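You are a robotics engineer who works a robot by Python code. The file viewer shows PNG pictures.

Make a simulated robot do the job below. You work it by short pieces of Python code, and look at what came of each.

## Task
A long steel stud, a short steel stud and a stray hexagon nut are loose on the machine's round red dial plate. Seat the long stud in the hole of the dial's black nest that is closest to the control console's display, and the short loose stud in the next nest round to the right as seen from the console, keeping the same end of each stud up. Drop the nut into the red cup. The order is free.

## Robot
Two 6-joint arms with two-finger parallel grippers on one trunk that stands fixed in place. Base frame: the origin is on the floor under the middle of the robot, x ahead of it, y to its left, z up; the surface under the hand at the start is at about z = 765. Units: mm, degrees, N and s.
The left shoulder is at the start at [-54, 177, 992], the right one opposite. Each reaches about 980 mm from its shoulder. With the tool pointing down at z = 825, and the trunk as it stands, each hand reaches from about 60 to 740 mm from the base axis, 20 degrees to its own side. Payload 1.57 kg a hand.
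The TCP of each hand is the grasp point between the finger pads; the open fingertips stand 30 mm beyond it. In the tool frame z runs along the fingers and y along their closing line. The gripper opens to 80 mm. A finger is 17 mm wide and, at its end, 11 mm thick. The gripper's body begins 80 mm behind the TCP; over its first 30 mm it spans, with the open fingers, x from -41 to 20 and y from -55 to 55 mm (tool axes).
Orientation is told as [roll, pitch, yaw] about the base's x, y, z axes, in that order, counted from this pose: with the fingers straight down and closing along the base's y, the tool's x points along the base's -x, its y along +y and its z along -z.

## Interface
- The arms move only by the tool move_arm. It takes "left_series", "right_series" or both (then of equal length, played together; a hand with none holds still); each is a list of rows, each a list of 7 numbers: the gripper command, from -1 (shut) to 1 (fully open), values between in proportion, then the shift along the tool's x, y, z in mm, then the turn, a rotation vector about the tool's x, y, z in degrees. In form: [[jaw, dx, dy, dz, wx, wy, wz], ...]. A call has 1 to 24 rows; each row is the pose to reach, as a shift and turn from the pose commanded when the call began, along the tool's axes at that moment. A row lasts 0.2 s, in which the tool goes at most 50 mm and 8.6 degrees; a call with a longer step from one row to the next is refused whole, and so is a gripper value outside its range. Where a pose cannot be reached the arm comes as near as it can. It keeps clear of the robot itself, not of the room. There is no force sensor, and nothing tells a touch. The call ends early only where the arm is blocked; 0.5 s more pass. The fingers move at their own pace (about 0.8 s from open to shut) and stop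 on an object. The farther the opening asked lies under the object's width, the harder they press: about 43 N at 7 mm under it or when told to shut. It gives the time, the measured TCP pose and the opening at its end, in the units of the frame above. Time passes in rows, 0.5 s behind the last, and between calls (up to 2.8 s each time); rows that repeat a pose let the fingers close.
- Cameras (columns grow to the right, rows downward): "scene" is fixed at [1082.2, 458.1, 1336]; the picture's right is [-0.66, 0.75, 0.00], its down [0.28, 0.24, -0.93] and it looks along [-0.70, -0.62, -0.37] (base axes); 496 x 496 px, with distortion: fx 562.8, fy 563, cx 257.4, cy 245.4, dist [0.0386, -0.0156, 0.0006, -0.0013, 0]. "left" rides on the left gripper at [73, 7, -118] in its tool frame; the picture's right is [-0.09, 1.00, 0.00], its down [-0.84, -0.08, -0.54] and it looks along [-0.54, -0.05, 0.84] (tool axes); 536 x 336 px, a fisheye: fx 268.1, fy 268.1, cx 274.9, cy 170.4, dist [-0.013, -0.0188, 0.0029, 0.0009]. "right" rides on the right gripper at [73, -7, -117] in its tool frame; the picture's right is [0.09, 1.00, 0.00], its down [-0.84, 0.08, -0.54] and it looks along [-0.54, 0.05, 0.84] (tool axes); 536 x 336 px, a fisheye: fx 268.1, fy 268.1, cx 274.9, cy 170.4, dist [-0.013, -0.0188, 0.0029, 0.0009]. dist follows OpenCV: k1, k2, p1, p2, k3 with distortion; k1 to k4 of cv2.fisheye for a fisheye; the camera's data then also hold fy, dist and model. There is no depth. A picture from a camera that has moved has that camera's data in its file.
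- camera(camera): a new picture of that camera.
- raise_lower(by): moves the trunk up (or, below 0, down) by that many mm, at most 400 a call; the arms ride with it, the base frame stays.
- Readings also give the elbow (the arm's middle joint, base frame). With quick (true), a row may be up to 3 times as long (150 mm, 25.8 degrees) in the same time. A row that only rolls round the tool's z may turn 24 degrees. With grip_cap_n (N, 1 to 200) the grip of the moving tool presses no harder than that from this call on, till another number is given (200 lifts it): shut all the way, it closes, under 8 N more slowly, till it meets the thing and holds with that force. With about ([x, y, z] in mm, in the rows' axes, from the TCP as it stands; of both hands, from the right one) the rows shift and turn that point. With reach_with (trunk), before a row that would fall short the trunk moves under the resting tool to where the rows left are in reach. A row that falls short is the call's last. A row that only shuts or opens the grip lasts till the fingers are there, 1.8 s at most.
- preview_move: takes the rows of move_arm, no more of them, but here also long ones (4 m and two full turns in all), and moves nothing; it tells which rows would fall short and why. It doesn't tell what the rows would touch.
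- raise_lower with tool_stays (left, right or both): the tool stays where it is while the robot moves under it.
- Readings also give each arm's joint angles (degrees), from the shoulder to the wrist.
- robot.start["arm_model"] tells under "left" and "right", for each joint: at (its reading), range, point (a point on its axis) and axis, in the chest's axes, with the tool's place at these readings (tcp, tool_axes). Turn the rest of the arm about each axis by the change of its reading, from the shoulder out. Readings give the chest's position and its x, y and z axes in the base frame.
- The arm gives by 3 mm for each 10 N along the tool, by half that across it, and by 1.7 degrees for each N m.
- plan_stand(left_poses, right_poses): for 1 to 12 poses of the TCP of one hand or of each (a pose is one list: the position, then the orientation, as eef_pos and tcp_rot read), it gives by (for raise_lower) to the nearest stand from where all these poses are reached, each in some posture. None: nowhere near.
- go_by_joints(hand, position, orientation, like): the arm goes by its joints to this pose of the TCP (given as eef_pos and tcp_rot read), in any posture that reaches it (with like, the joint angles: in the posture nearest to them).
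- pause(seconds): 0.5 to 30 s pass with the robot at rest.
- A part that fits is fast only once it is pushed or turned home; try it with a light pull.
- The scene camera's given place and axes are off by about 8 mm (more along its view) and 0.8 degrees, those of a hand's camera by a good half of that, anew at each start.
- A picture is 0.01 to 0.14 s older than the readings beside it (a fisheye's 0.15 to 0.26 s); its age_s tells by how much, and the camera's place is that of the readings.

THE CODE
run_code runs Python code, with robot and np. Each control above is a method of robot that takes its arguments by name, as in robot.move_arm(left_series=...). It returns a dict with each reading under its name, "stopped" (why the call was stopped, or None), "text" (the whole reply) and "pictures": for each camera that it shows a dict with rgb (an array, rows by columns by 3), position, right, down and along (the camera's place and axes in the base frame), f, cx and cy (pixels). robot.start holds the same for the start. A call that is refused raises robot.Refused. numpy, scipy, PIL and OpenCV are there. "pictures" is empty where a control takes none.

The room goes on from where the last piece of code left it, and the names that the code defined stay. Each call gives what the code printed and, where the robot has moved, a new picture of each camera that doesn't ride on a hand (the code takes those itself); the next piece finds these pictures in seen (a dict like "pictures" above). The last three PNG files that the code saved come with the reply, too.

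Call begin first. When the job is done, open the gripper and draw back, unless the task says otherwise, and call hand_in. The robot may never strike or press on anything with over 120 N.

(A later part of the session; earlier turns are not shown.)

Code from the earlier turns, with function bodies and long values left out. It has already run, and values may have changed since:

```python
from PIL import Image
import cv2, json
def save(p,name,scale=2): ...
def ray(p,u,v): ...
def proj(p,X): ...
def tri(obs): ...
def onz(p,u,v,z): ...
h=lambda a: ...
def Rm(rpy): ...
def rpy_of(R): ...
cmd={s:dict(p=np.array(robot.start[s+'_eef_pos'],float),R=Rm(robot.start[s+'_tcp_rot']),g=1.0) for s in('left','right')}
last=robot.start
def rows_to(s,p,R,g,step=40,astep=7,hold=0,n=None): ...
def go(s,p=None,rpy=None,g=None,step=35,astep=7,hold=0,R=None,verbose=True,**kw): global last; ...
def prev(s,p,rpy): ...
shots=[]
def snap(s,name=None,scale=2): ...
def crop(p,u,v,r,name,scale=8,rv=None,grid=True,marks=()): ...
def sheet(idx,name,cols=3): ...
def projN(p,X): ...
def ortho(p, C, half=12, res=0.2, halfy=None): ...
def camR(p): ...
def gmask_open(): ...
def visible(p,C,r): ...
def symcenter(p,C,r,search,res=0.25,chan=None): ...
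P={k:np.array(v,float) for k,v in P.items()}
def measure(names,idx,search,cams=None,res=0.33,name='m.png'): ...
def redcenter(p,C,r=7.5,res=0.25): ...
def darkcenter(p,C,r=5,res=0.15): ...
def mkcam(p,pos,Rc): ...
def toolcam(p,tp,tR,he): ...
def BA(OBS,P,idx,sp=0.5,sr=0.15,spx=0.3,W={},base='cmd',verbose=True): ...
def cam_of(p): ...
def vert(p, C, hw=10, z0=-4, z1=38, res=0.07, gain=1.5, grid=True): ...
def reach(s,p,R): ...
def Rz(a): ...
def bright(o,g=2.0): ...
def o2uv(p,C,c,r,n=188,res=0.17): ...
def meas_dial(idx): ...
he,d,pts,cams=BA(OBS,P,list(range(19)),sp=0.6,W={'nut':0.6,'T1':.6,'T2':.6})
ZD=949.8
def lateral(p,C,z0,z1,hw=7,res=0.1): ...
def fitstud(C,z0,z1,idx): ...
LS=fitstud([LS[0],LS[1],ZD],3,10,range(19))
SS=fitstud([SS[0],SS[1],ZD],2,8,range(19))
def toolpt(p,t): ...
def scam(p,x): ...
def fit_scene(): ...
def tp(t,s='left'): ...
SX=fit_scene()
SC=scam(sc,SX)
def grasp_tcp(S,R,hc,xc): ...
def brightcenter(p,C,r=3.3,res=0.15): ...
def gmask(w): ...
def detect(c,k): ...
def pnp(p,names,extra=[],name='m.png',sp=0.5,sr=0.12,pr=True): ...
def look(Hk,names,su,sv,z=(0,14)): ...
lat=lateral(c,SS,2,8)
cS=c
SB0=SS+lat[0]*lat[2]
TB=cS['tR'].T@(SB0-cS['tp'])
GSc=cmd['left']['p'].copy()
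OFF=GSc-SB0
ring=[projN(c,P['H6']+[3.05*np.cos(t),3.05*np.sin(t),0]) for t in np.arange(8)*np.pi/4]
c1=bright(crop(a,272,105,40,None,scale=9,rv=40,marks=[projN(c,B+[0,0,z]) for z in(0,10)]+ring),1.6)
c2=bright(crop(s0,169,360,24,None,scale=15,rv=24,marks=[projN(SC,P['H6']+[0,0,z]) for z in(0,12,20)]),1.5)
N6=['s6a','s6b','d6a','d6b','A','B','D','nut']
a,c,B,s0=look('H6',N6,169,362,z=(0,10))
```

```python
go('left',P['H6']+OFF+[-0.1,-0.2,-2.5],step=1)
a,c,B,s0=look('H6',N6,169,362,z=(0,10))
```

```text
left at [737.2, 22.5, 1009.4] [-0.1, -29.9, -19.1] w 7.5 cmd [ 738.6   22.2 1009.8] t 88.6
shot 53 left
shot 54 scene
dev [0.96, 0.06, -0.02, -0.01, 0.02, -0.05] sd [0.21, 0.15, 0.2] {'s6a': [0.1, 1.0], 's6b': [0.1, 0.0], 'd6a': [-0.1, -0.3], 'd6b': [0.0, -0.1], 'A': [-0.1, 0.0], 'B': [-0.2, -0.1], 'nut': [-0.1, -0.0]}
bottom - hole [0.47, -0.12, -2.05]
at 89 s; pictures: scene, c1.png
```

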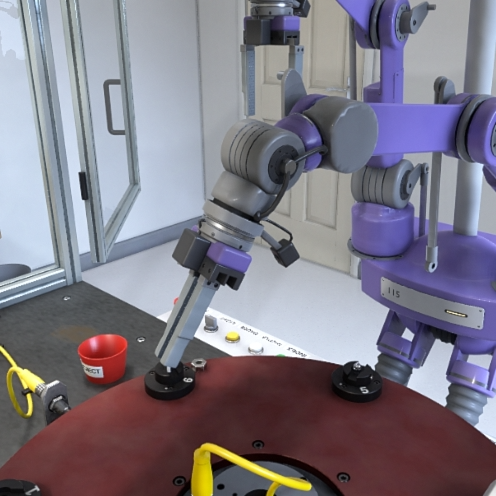

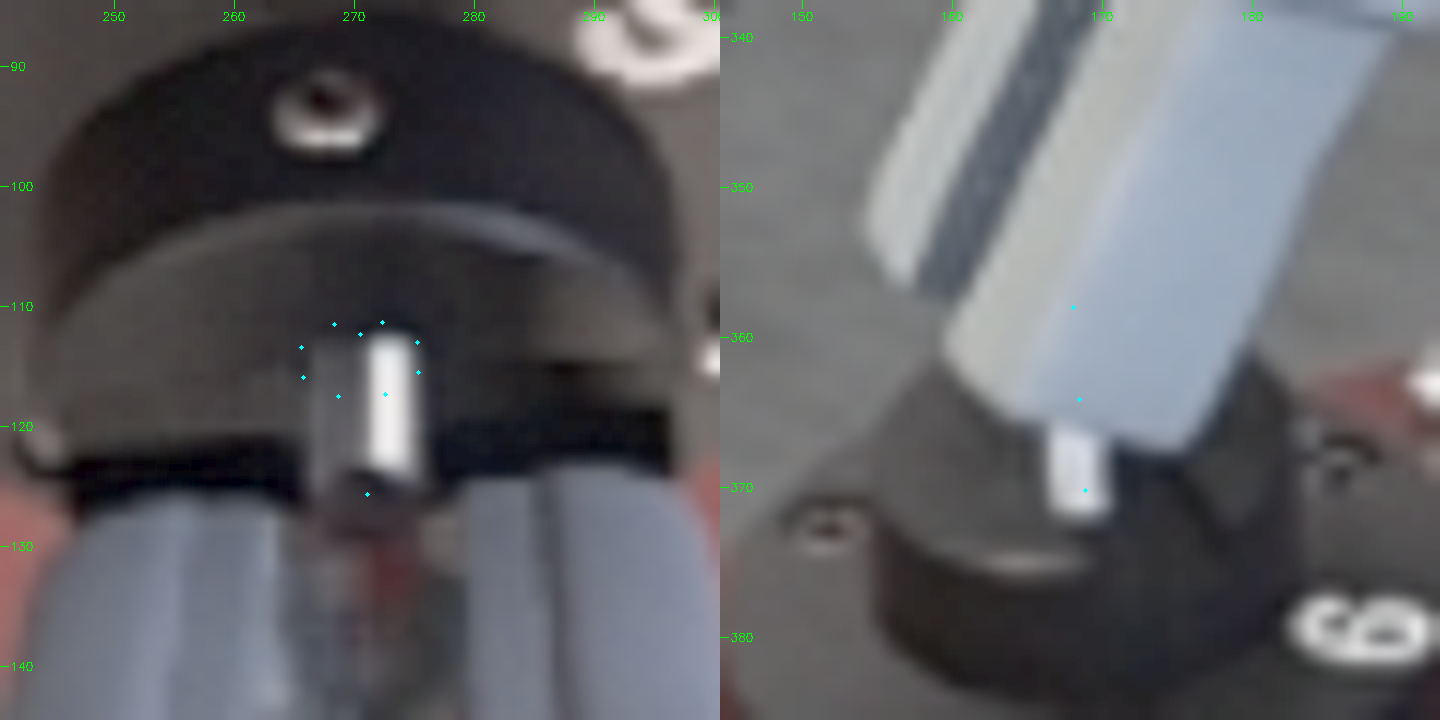

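```python
go('left',P['H6']+OFF+[-0.4,-0.1,-6.5],step=1)
a,c,B,s0=look('H6',N6,169,362,z=(0,10))
```

```text
left at [737.6, 23.0, 1005.6] [-0.1, -29.9, -19.1] w 7.5 cmd [ 738.3   22.3 1005.8] t 90.3
shot 55 left
shot 56 scene
dev [1.28, -0.05, -0.09, -0.01, 0.01, -0.05] sd [0.21, 0.15, 0.21] {'s6a': [0.2, 0.9], 's6b': [-0.0, 0.0], 'd6a': [0.0, -0.5], 'A': [-0.1, 0.0], 'B': [-0.1, -0.2], 'nut': [-0.2, -0.1]}
bottom - hole [0.5, -0.13, -6.12]
at 91 s; pictures: scene, c1.png
```

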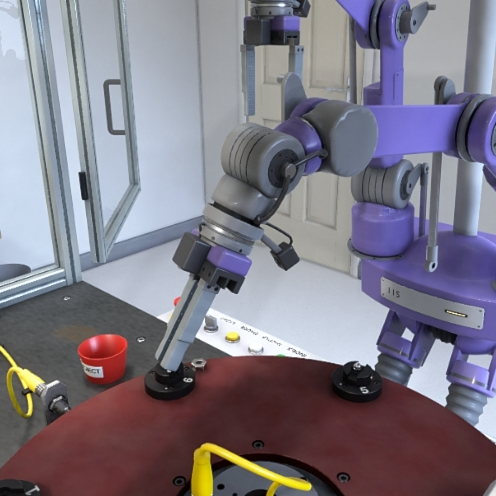

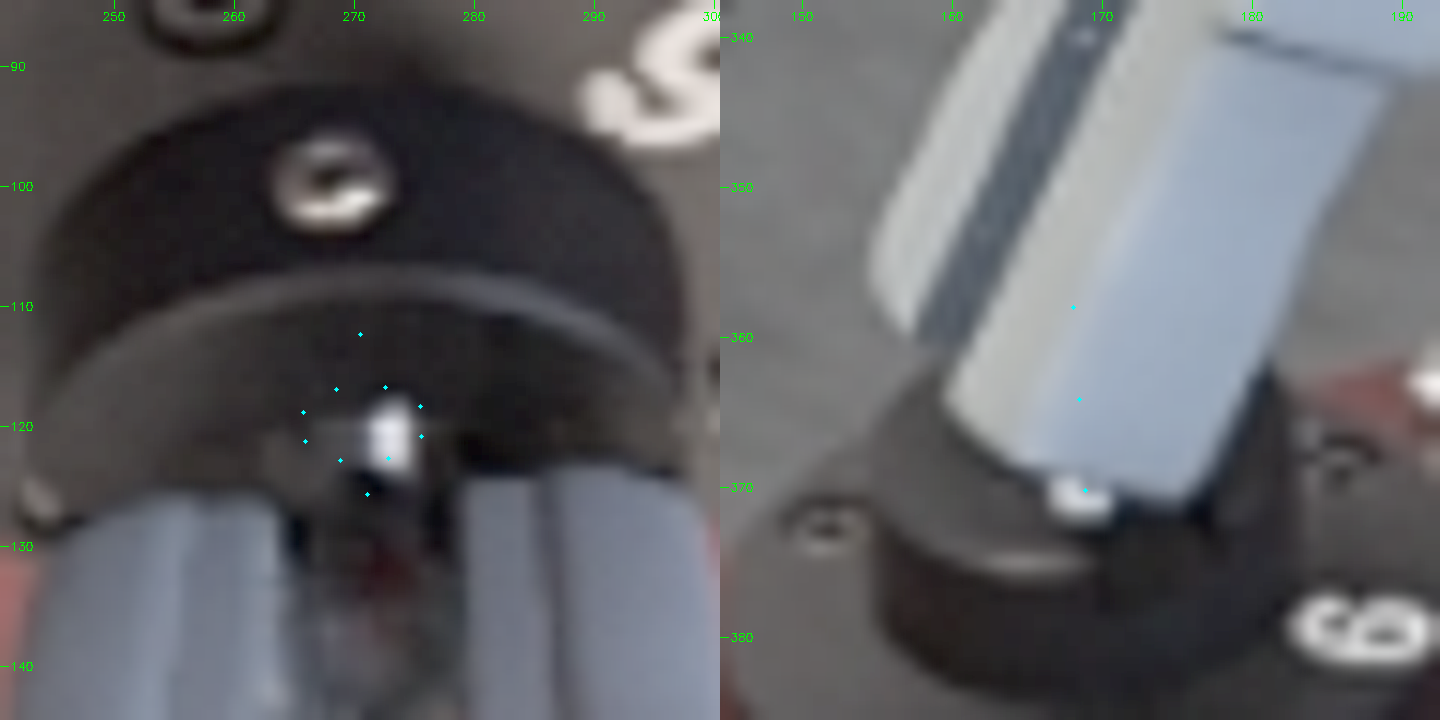

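```python
go('left',g=15/40-1,hold=3)
a,c,B,s0=look('H6',N6,169,362,z=(0,10))
go('left',cmd['left']['p']+[-3,1,30],step=6)
robot.pause(seconds=0.5); a=snap('left'); s0=snap('scene'); c=pnp(a,N6,name=None)
Image.fromarray(np.hstack([vert(c,P['H6'],hw=18,z0=-12,z1=28,res=0.06),vert(scam(s0,SX),P['H6'],hw=18,z0=-12,z1=28,res=0.06)])).save('v1.png')
```

```text
left at [737.6, 23.0, 1005.6] [-0.1, -29.9, -19.1] w 14.7 cmd [ 738.3   22.3 1005.8] t 92.0
shot 57 left
shot 58 scene
dev [1.24, -0.03, -0.05, -0.02, 0.01, -0.06] sd [0.21, 0.15, 0.21] {'s6a': [0.2, 1.0], 's6b': [0.0, -0.0], 'd6a': [-0.1, -0.4], 'A': [-0.1, 0.0], 'B': [-0.1, -0.1], 'nut': [-0.1, -0.1]}
bottom - hole [0.46, -0.12, -6.08]
left at [734.3, 23.4, 1034.6] [-0.1, -29.8, -19.1] w 14.7 cmd [ 735.3   23.3 1035.8] t 94.1
shot 59 left
shot 60 scene
dev [0.27, 0.12, -0.26, -0.0, 0.02, -0.02] sd [0.23, 0.18, 0.24] {'s6a': [0.1, 0.7], 's6b': [0.1, -0.1], 'd6a': [-0.3, -0.2], 'd6b': [0.1, -0.2], 'A': [-0.1, 0.1], 'B': [0.0, -0.1], 'nut': [-0.0, -0.0]}
at 95 s; pictures: scene, c1.png, v1.png
```

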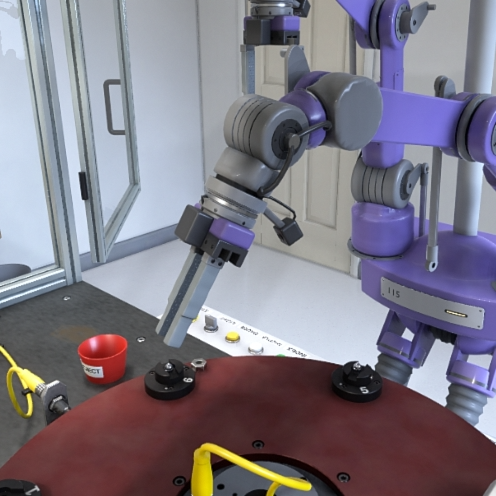

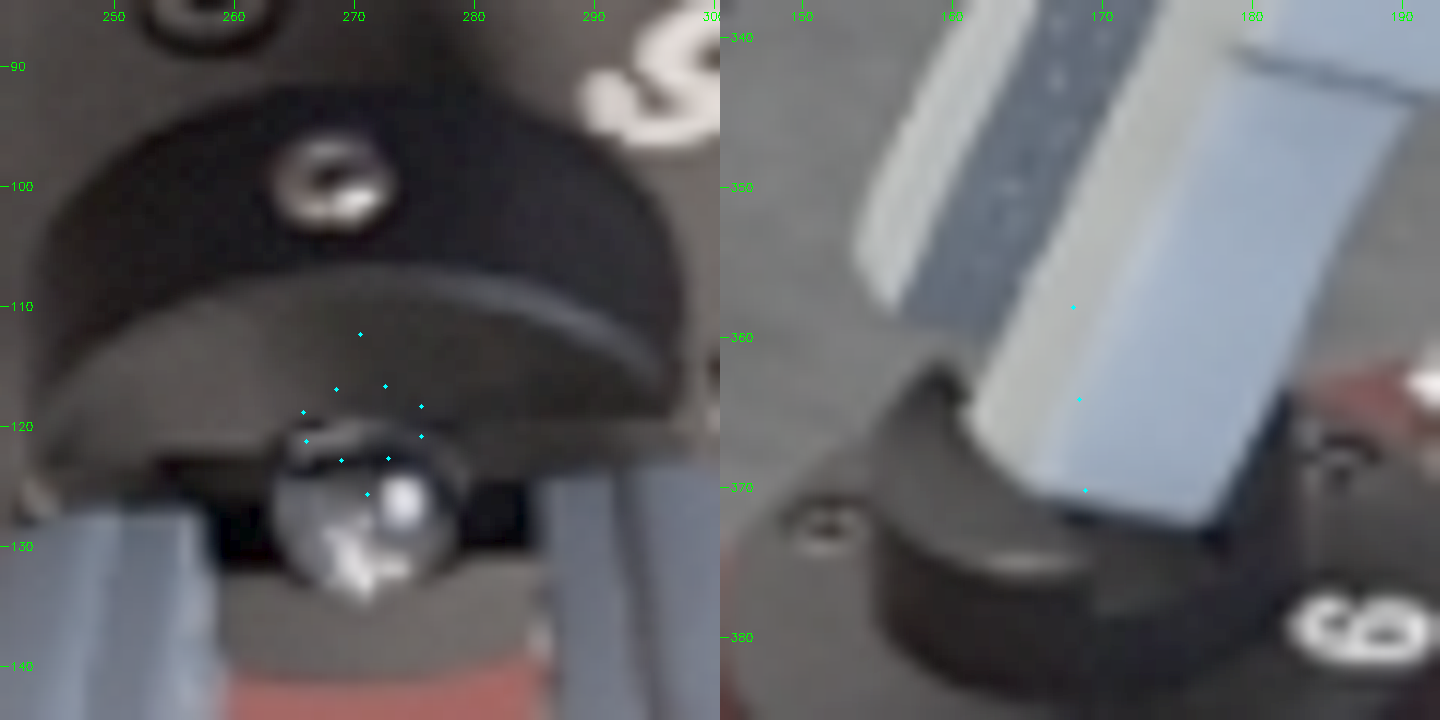

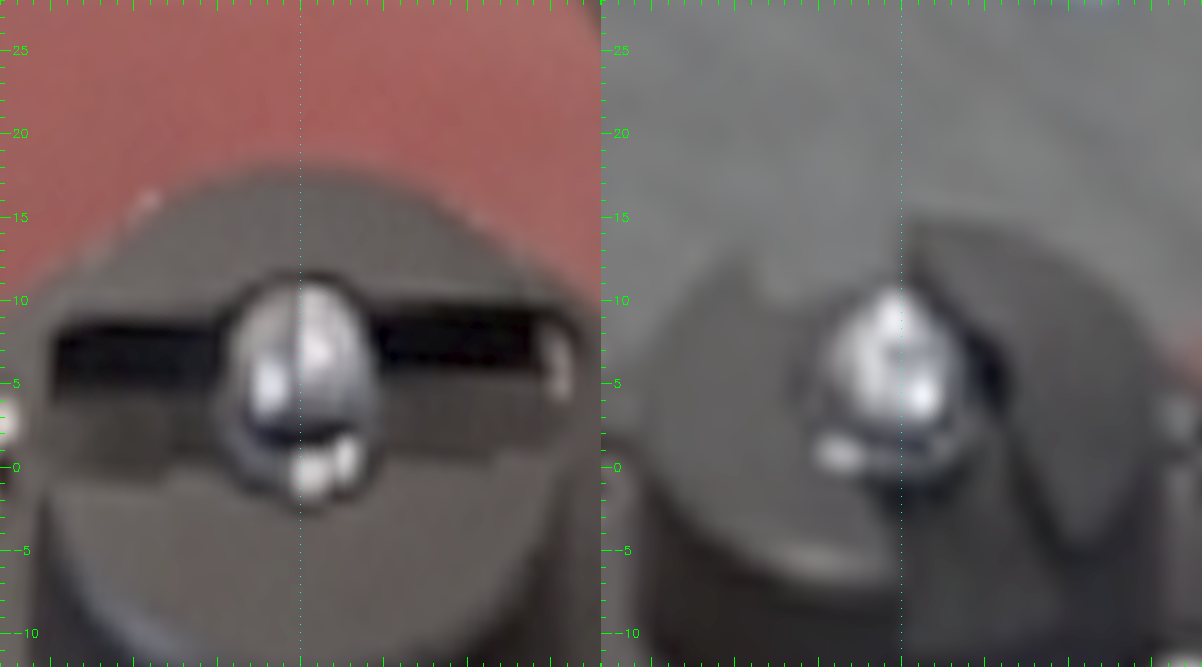

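```python
go('left',(700,60,1050),g=1)
go('left',(640,184,1045),[0,-35,11],step=25)
go('left',(645,185,1015),[0,-52,11],step=12)
go('left',(645,185,1003),step=6); robot.pause(seconds=0.5)
a=snap('left','l1.png'); c=pnp(a,['s5a','s5b','d5a','A','D','E','nut','d6a','d6b'],name=None); cside=c
Image.fromarray(np.hstack([vert(c,P['H5'],hw=18,z0=-12,z1=20,res=0.05,gain=2),vert(cams[14],LS+[0,0,19.8],hw=10,z0=-12,z1=20,res=0.05)])).save('v1.png')
```

```text
left at [700.1, 60.7, 1047.7] [-0.1, -30.2, -19.0] w 80.2 cmd [ 700.   60. 1050.] t 95.6
left at [638.4, 185.2, 1043.0] [-0.1, -35.4, 11.2] w 80.2 cmd [ 640.  184. 1045.] t 97.3
left at [644.7, 183.5, 1014.2] [-0.5, -52.0, 11.3] w 80.2 cmd [ 645.  185. 1015.] t 98.3
left at [644.9, 185.0, 1003.1] [-0.5, -51.8, 11.2] w 80.2 cmd [ 645.  185. 1003.] t 99.2
shot 61 left
dev [0.21, -0.04, 0.48, -0.01, 0.2, -0.07] sd [0.22, 0.09, 0.16] {'s5a': [-0.2, 0.6], 's5b': [0.1, -0.2], 'A': [-0.2, 0.2], 'D': [0.5, -0.5], 'nut': [-0.3, 0.6], 'd6a': [-0.1, 0.0], 'd6b': [0.0, -0.4]}
at 100 s; pictures: scene, l1.png, v1.png
```

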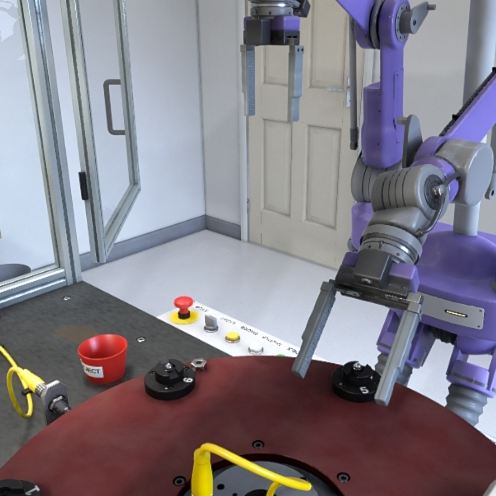

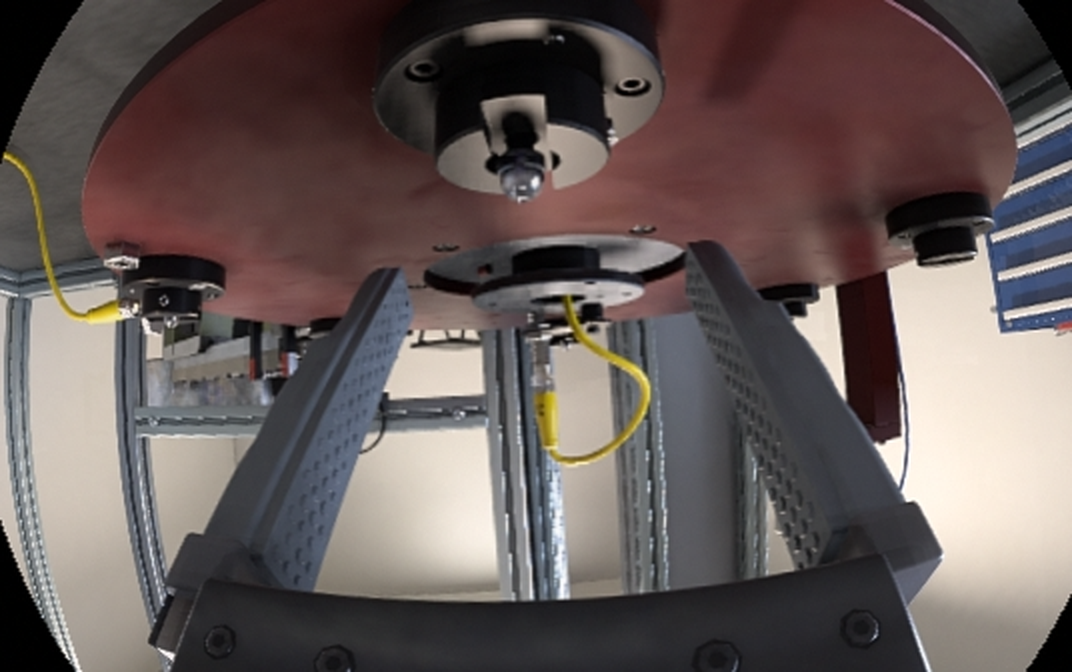

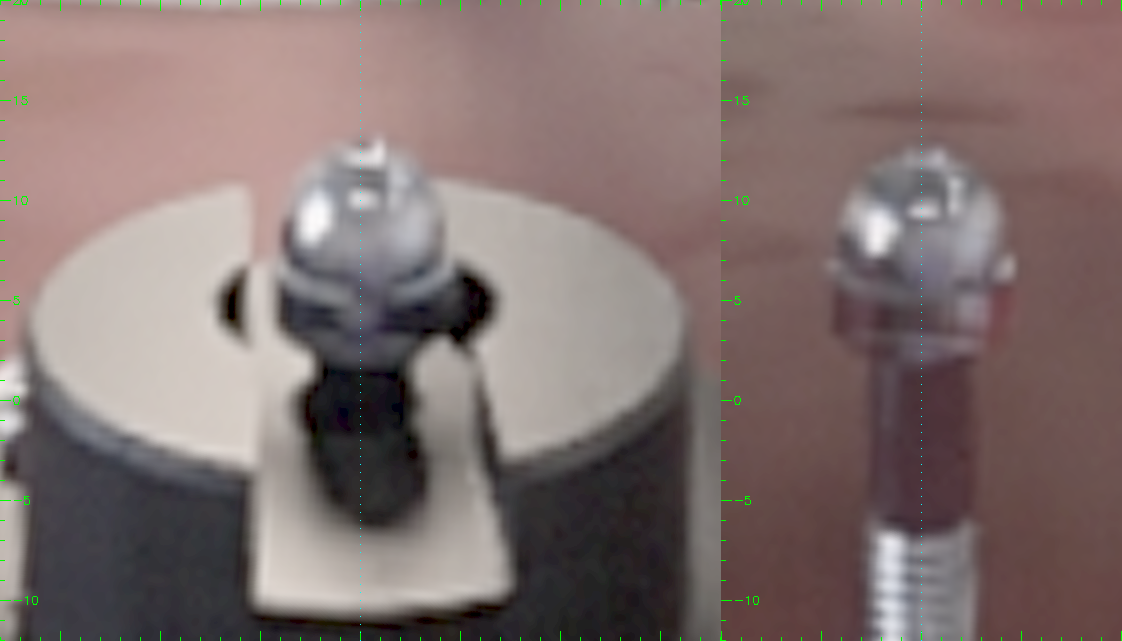

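```python
go('left',(640,185,1030),step=10)
go('left',(612,182,1045),[0,0,0],g=-1,step=15,hold=2)
PT=np.array([P['H5'][0],P['H5'][1]+3.5,981.9+30])
go('left',PT+[0,0,3],step=8); robot.pause(seconds=0.5)
a=snap('left'); c=pnp(a,['s5a','s5b','d5a','A','D','E','nut','d6a','d6b'],name=None); print('tip z',c['tp'][2]-30)
s1=snap('scene')
go('left',PT+[0,0,-2.5],step=1.0); robot.pause(seconds=0.5)
a=snap('left'); c=pnp(a,['s5a','s5b','d5a','A','D','E','nut','d6a','d6b'],name=None,sp=1.5,sr=0.25); print('tip z',c['tp'][2]-30)
s2=snap('scene')
go('left',PT+[0,0,35],step=8); robot.pause(seconds=0.5)
s3=snap('scene')
Image.fromarray(np.hstack([bright(crop(q,356,364,18,None,scale=11,rv=22),1.4) for q in (shots[60],s1,s2,s3)])).save('c1.png')
```

```text
left at [640.1, 185.7, 1030.4] [-0.5, -51.8, 11.2] w 80.2 cmd [ 640.  185. 1030.] t 100.7
left at [612.0, 183.2, 1045.0] [0.2, 0.0, 0.0] w 47.0 cmd [ 612.  182. 1045.] t 103.2
left at [612.3, 181.4, 1013.8] [0.2, 0.0, 0.0] w 25.9 cmd [ 611.8  182.  1014.9] t 104.5
shot 62 left
dev [0.6, -0.17, -0.45, 0.1, 0.01, 0.01] sd [0.15, 0.14, 0.38] {'s5a': [-0.1, 0.0], 's5b': [0.2, 0.0], 'd5a': [-0.2, 0.0], 'A': [-0.0, 0.1], 'nut': [0.2, 0.1], 'd6a': [0.0, -0.2]}
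tip z 984.4514420203288
shot 63 scene
left at [609.8, 182.4, 1012.1] [0.1, -0.1, 0.0] w 0.0 cmd [ 611.8  182.  1009.4] t 106.8
shot 64 left
dev [-0.65, 0.17, 2.06, 0.14, -0.12, 0.03] sd [0.15, 0.13, 0.5] {'s5a': [-0.0, -0.0], 's5b': [0.1, -0.0], 'd5a': [-0.1, 0.0], 'D': [0.1, 0.1], 'nut': [-0.3, 0.1], 'd6a': [0.1, -0.1]}
tip z 981.4626400791393
shot 65 scene
left at [610.8, 183.5, 1045.5] [0.2, 0.0, 0.0] w 0.0 cmd [ 611.8  182.  1046.9] t 108.6
shot 66 scene
at 109 s; pictures: scene, c1.png
```

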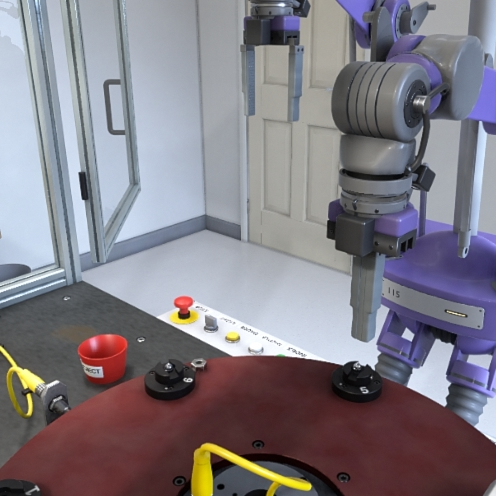

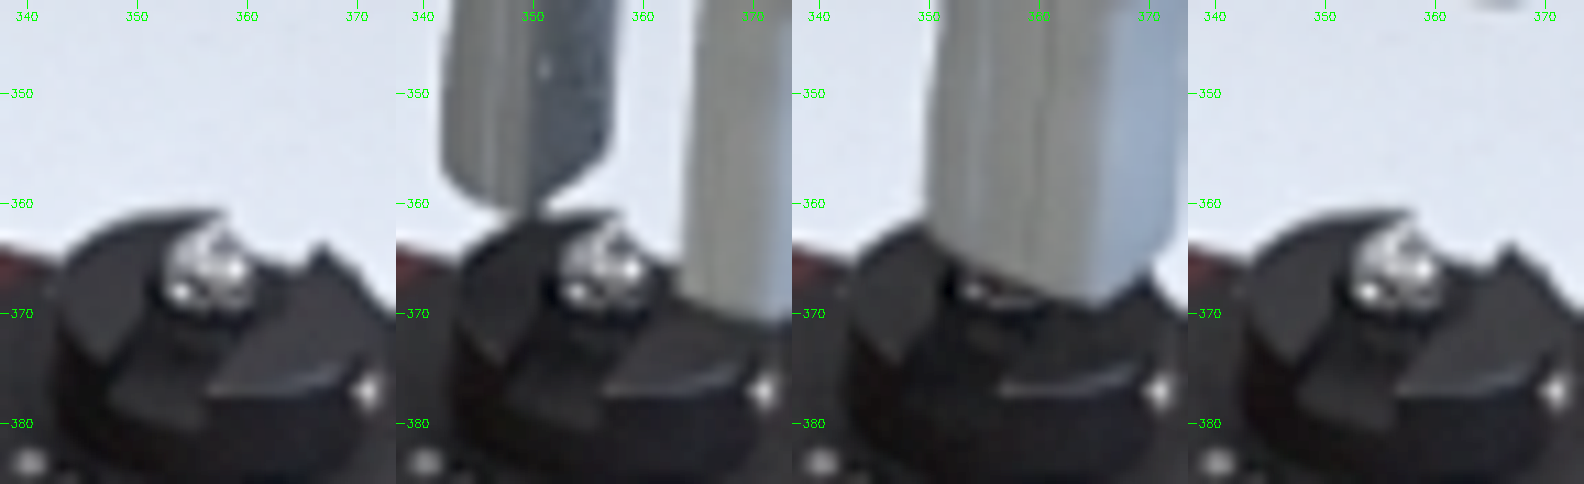

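```python
go('left',(560,200,1120),g=1,grip_cap_n=200)
go('left',(445,220,1230))
c47=pnp(shots[47],N6,name=None,pr=False); c59=pnp(shots[59],N6,name=None,pr=False)
NUT=P['nut'].copy()
o1=ortho(c47,NUT,14,0.05); o2=ortho(c59,NUT,14,0.05)
for o in(o1,o2):
    for k in range(6):
        t=np.radians(21+60*k); cv2.circle(o,(int(280-9.8*np.sin(t)/0.05),int(280-9.8*np.cos(t)/0.05)),3,(0,255,0),-1)
Image.fromarray(np.hstack([o1,o2])).save('o.png')
CUP,e=tri([(cams[0],h(121),h(270)),(cams[1],h(50),h(180)),(c47,h(108),h(148)),(SC,102.5,346),(cams[17],250,599-336),(cams[10],611-536,767-672)]); print(CUP,e)
Image.fromarray(np.hstack([ortho(q,CUP,55,0.3) for q in (cams[0],c47,cams[17],SC)])).save('o2.png')
for pitch in(-20,-25,-30,-35):
    R=Rm([0,pitch,21]); f=np.array([np.cos(np.radians(21)),np.sin(np.radians(21)),0])
    G=np.r_[NUT[:2],ZD+1.8]-3*f-R@np.array([8.5,0,30])
    print(pitch,G,reach('right',G,R)[:120],'|',reach('right',G+[0,0,50],R)[:120])
```

```text
left at [558.2, 199.6, 1118.8] [0.1, -0.1, 0.0] w 80.2 cmd [ 560.  200. 1120.] t 110.3
left at [444.8, 220.7, 1228.6] [0.1, -0.2, 0.1] w 80.2 cmd [ 445.  220. 1230.] t 111.7
[ 666.3 -254.9  848.6] [1.2772299587827118, 1.3402312557255367, 1.6247622852236931, 1.4246676643516973, 0.6083596285114505, 0.824593105635494]
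-20 [699.1  16.  982.7] every row is in reach | every row is in reach
-25 [696.6  15.1 982.4] every row is in reach | every row is in reach
-30 [694.1  14.1 981.8] every row is in reach | every row is in reach
-35 [691.7  13.2 981. ] every row is in reach | every row is in reach
at 112 s; pictures: scene, o.png, o2.png
```

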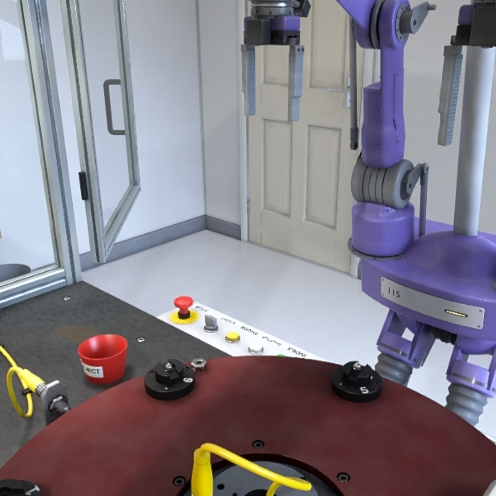

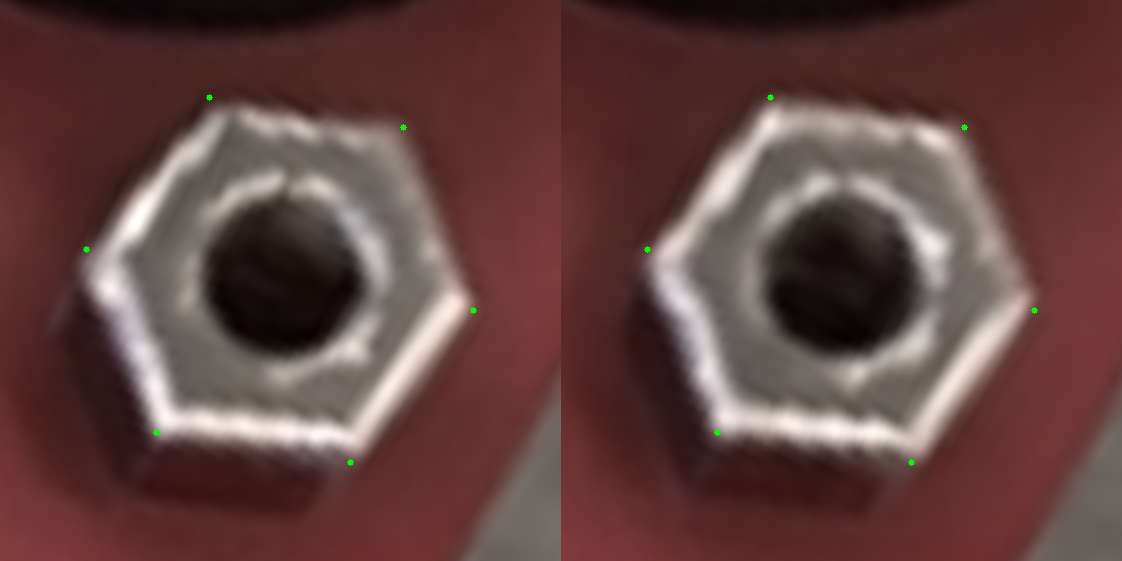

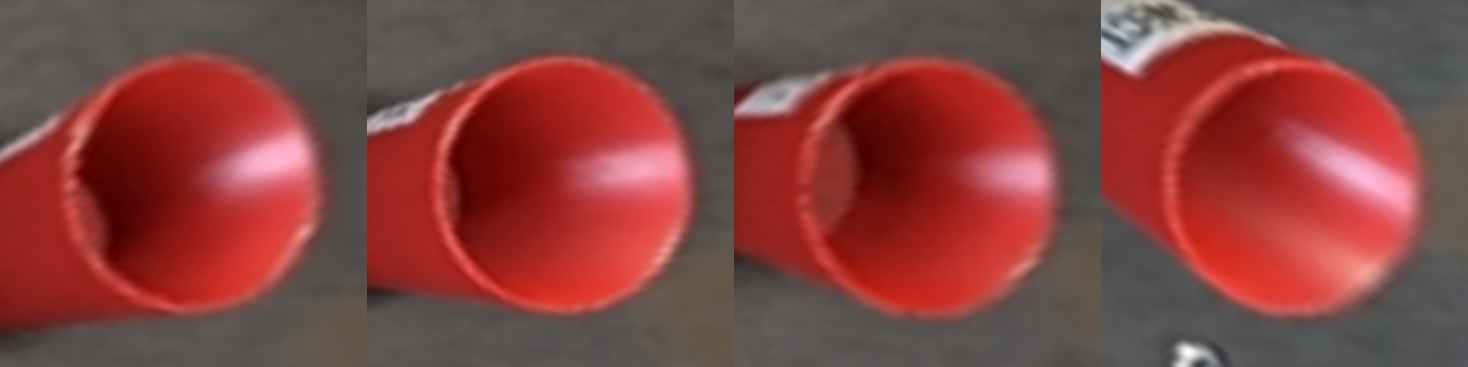

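```python
RN=Rm([0,-20,23.5]); fN=np.array([np.cos(np.radians(23.5)),np.sin(np.radians(23.5)),0])
GN=np.r_[NUT[:2],ZD+2.2]-5.5*fN-RN@np.array([8.5,0,30]); print(GN)
go('right',(520,-80,1110),[0,-10,10],g=32/40-1)
go('right',GN+[-15,-6,65],R=RN)
go('right',GN+[0,0,30],step=12); robot.pause(seconds=0.5)
r=snap('right','r1.png'); s0=snap('scene')
mk=[projN(SC,tp([x,y,30],'right')) for x in(-8.5,8.5) for y in(-27,-17,17,27)]
crop(s0,198,345,45,'c1.png',scale=9,rv=40,marks=mk)
print(last['right_joint angles'],last['chest position'])
```

```text
[696.9  14.8 983.1]
right at [520.6, -78.8, 1109.6] [0.0, -10.0, 10.2] w 32.0 cmd [ 520.  -80. 1110.] t 113.4
right at [681.8, 10.2, 1047.2] [0.2, -19.8, 23.4] w 32.0 cmd [ 681.9    8.8 1048.1] t 115.2
right at [696.4, 16.6, 1012.8] [0.2, -19.8, 23.4] w 32.0 cmd [ 696.9   14.8 1013.1] t 116.3
shot 67 right
shot 68 scene
[-14.2, 50.5, 0.0, 70.8, 1.6, 62.5, -10.2] [-84.1, 0.0, 996.5]
at 117 s; pictures: scene, r1.png, c1.png
```

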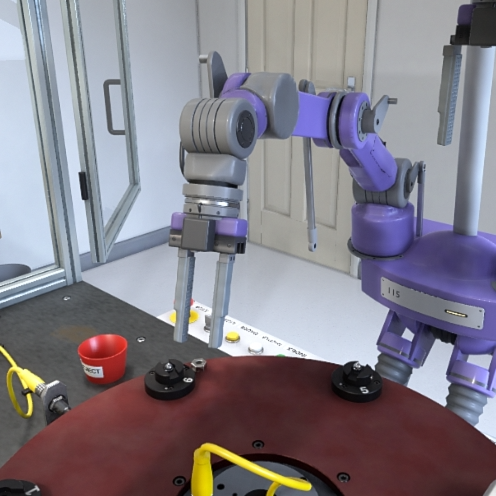

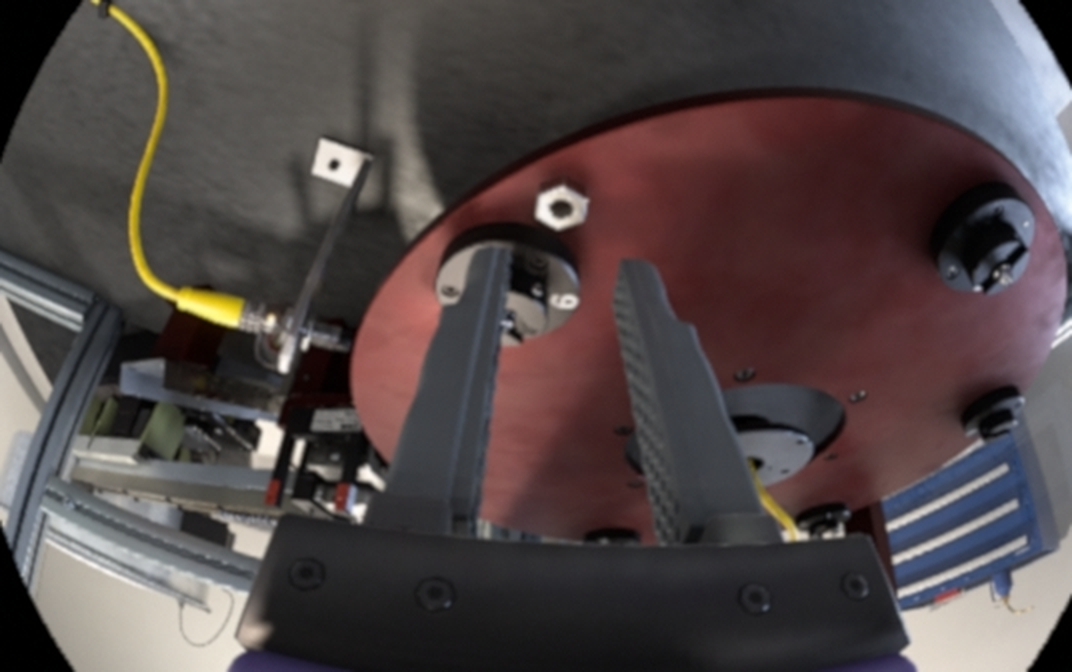

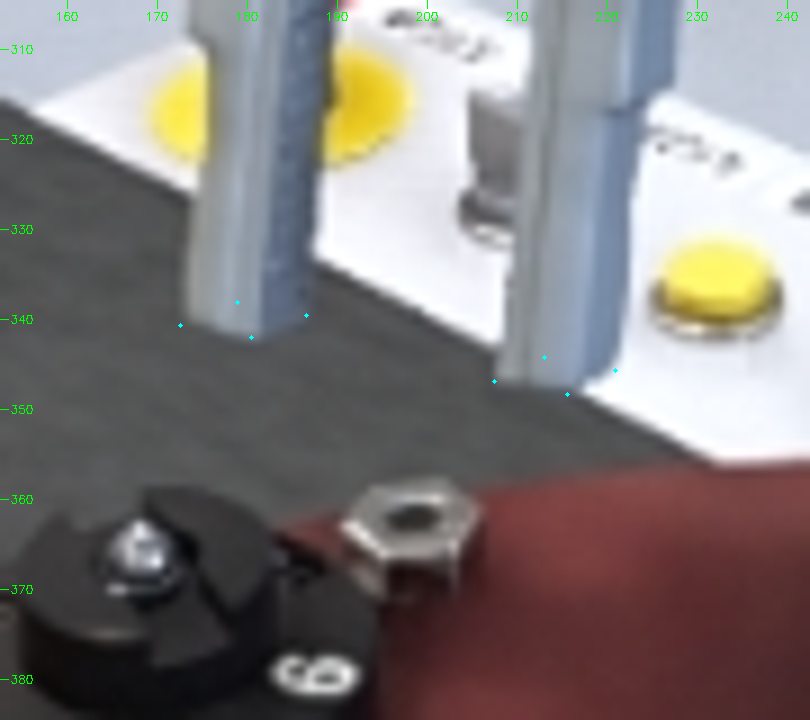

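```python
go('right',GN+[0,0,12],g=28/40-1,step=8)
go('right',GN+[0,-0.4,0],step=4); robot.pause(seconds=0.5)
r=snap('right'); s0=snap('scene')
mk=[projN(SC,tp([x,y,30],'right')) for x in(-8.5,8.5) for y in(-25,-15,15,25)]
Image.fromarray(np.hstack([crop(r,280,135,50,None,scale=7,rv=45),crop(s0,198,358,35,None,scale=9,rv=35,marks=mk)])).save('c1.png')
```

```text
right at [696.7, 16.3, 995.7] [0.2, -19.8, 23.4] w 28.1 cmd [696.9  14.8 995.1] t 117.8
right at [695.6, 15.4, 983.0] [0.2, -19.8, 23.4] w 28.1 cmd [696.9  14.4 983.1] t 118.9
shot 69 right
shot 70 scene
at 119 s; pictures: scene, c1.png
```

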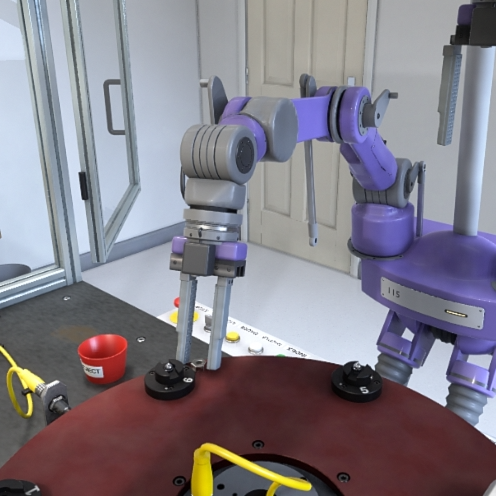

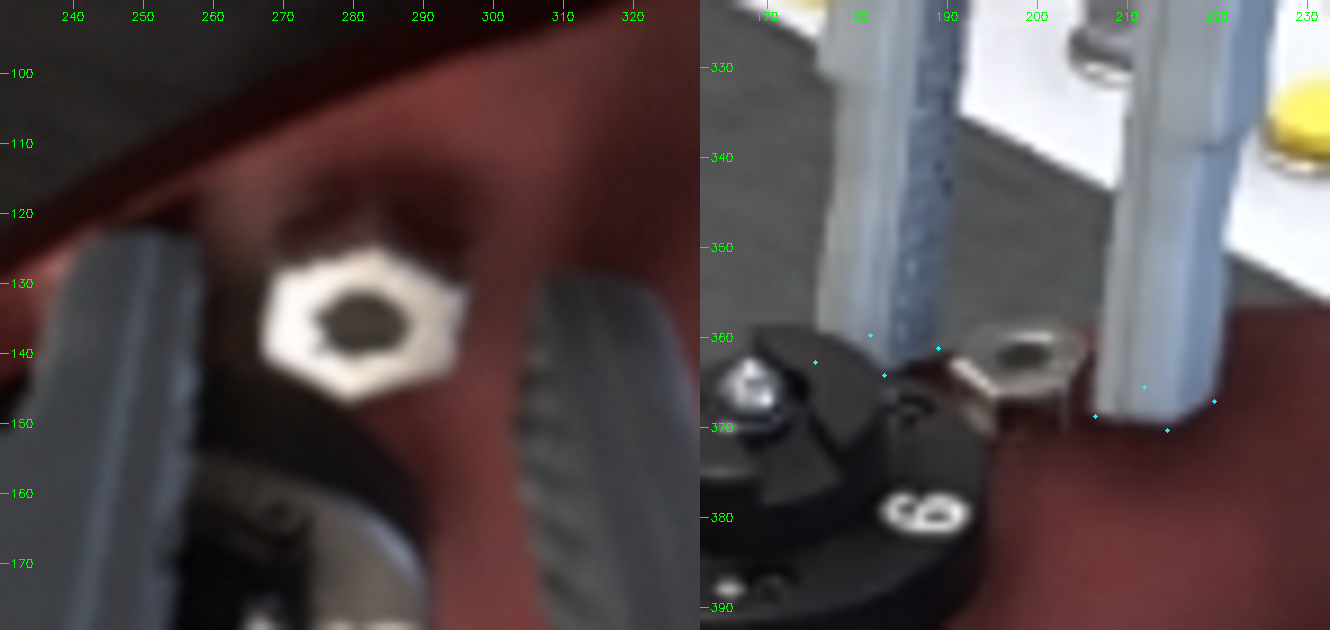

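```python
go('right',GN+[0,-0.4,-0.7],step=4)
go('right',g=-1,hold=3,grip_cap_n=25); r0=robot.pause(seconds=0.5); print(r0['right_gripper_width'])
go('right',GN+[-3,-1.5,15],step=5)
go('right',GN+[-15,-8,45],step=12); robot.pause(seconds=0.5)
r=snap('right'); s0=snap('scene')
Image.fromarray(np.hstack([crop(r,280,125,50,None,scale=7,rv=45),crop(s0,198,345,45,None,scale=7,rv=45)])).save('c1.png')
for pitch,yaw in((0,-6),(-10,-6),(-15,-6)):
    R=Rm([0,pitch,yaw]); 
    print(pitch,[reach('right',np.array([666,-258,z])-R@np.array([2,0,28]),R)[:100] for z in(900,825)])
```

```text
right at [696.5, 14.5, 982.4] [0.2, -19.8, 23.4] w 28.1 cmd [696.9  14.4 982.4] t 119.9
right at [696.5, 14.5, 982.4] [0.2, -19.8, 23.4] w 18.5 cmd [696.9  14.4 982.4] t 121.5
18.5
right at [692.9, 14.3, 999.7] [0.2, -19.8, 23.4] w 18.5 cmd [693.9  13.3 998.1] t 123.3
right at [682.6, 8.8, 1028.5] [0.2, -19.8, 23.4] w 18.5 cmd [ 681.9    6.8 1028.1] t 124.2
shot 71 right
shot 72 scene
0 ['every row is in reach', 'every row is in reach']
-10 ['every row is in reach', 'every row is in reach']
-15 ['every row is in reach', 'every row is in reach']
at 125 s; pictures: scene, c1.png
```

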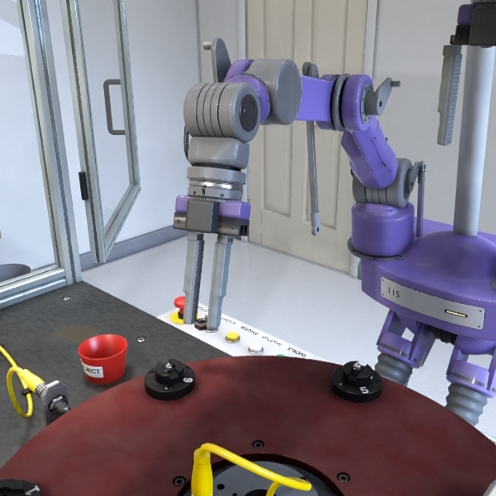

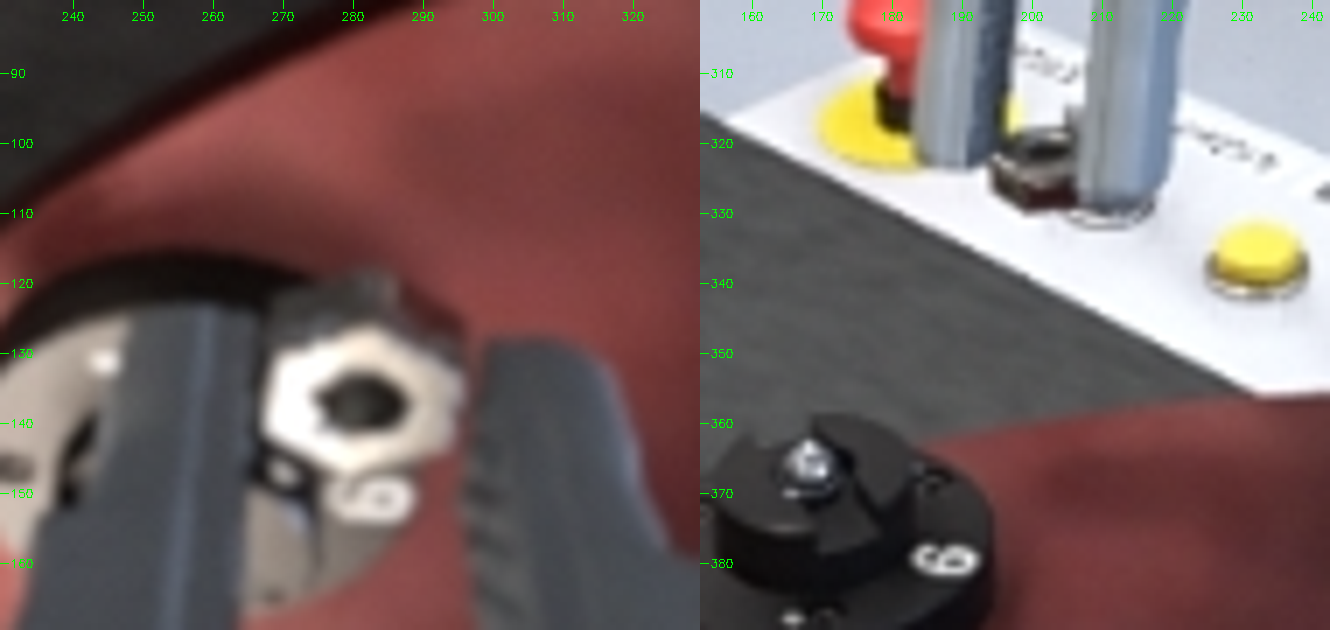

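```python
RC=Rm([0,-5,-6]); TN=np.array([2.5,0,29.5]); CUP=np.array([666.2,-257.8,849])
go('right',(660,-120,1030),[0,-15,10],step=25)
go('right',np.r_[CUP[:2],980]-RC@TN,R=RC,step=25)
go('right',np.r_[CUP[:2],875]-RC@TN,step=20); robot.pause(seconds=0.5)
r=snap('right','r1.png'); s0=snap('scene')
mk=[projN(SC,CUP+[38*np.cos(t),38*np.sin(t),0]) for t in np.arange(8)*np.pi/4]+[projN(SC,CUP+[0,0,z]) for z in(0,26)]
crop(s0,103,340,45,'c1.png',scale=8,rv=50,marks=mk)
```

```text
right at [660.3, -120.5, 1030.5] [0.2, -14.9, 10.1] w 18.5 cmd [ 660. -120. 1030.] t 126.3
right at [666.7, -256.7, 1008.8] [0.1, -5.2, -6.2] w 18.5 cmd [ 666.1 -257.8 1009.6] t 128.0
right at [666.2, -255.8, 904.1] [0.0, -5.3, -6.0] w 18.5 cmd [ 666.1 -257.8  904.6] t 129.5
shot 73 right
shot 74 scene
at 130 s; pictures: scene, r1.png, c1.png
```

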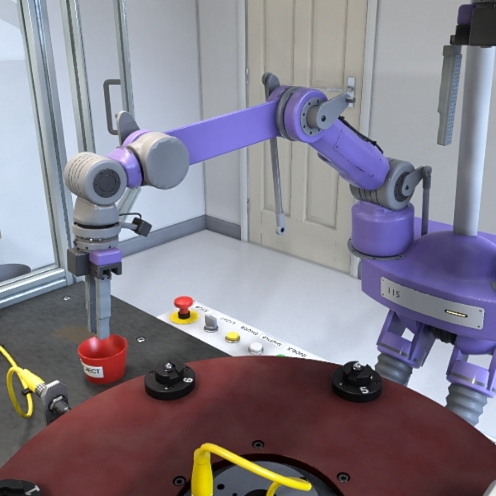

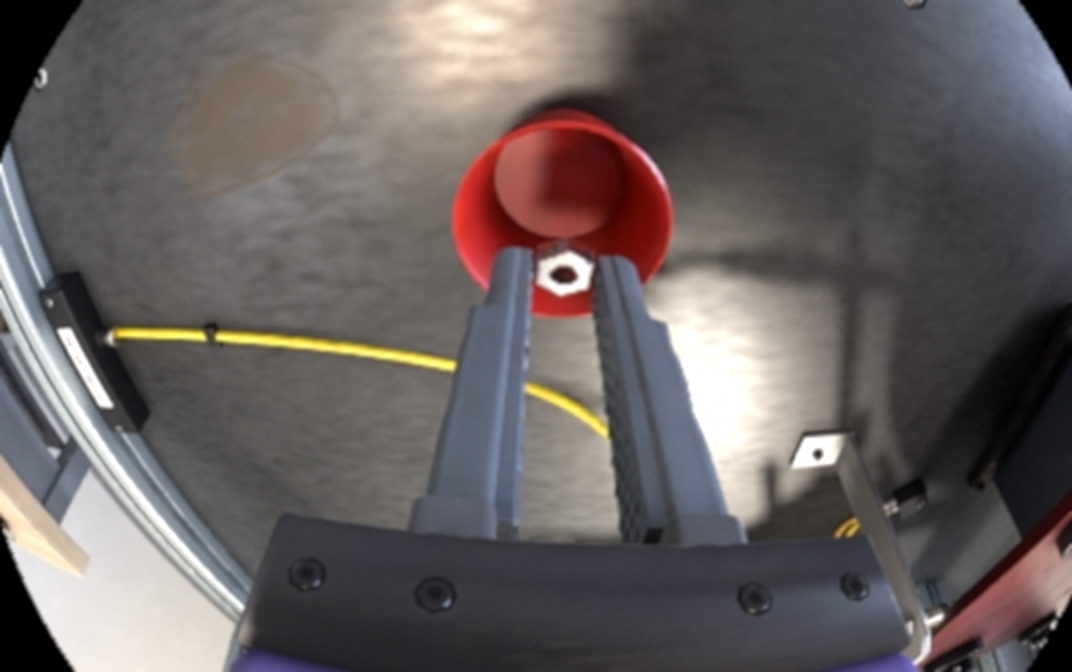

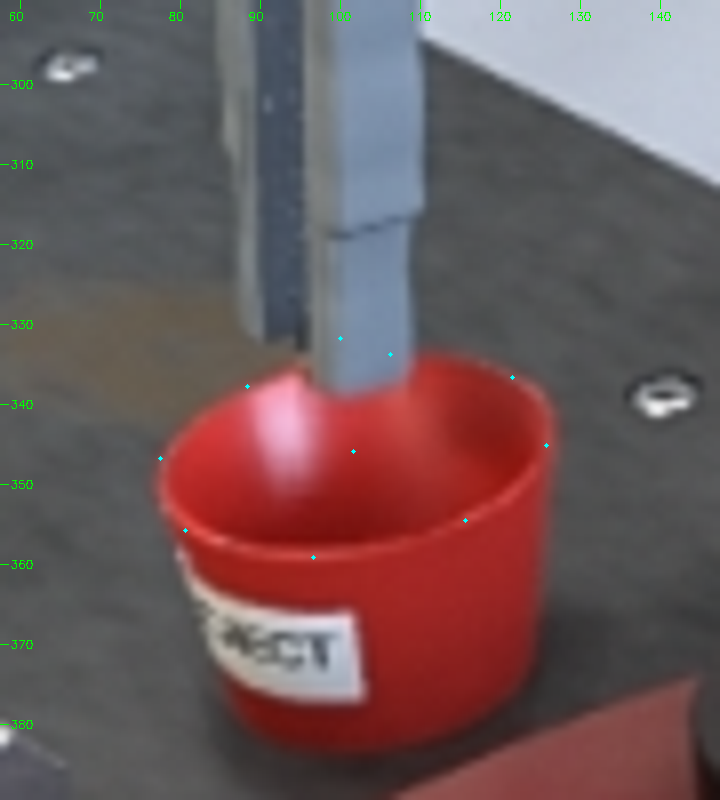

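```python
go('right',np.r_[CUP[0]-0.5,CUP[1]-0.5,824]-RC@TN,step=10)
go('right',g=27/40-1,hold=3,grip_cap_n=200); robot.pause(seconds=1.0)
r=snap('right')
go('right',np.r_[CUP[:2],890]-RC@TN,step=12); robot.pause(seconds=0.5)
r2=snap('right'); s0=snap('scene')
Image.fromarray(np.hstack([crop(r,280,125,80,None,scale=4,rv=80),crop(r2,280,105,80,None,scale=4,rv=80)])).save('c1.png')
```

```text
right at [665.4, -256.8, 852.5] [0.0, -5.3, -6.0] w 18.5 cmd [ 665.6 -258.3  853.6] t 131.6
right at [666.1, -258.2, 852.9] [0.5, -4.9, -6.1] w 26.4 cmd [ 665.6 -258.3  853.6] t 132.8
shot 75 right
right at [667.1, -256.5, 920.0] [0.5, -4.8, -6.1] w 26.4 cmd [ 666.1 -257.8  919.6] t 135.4
shot 76 right
shot 77 scene
at 136 s; pictures: scene, c1.png
```

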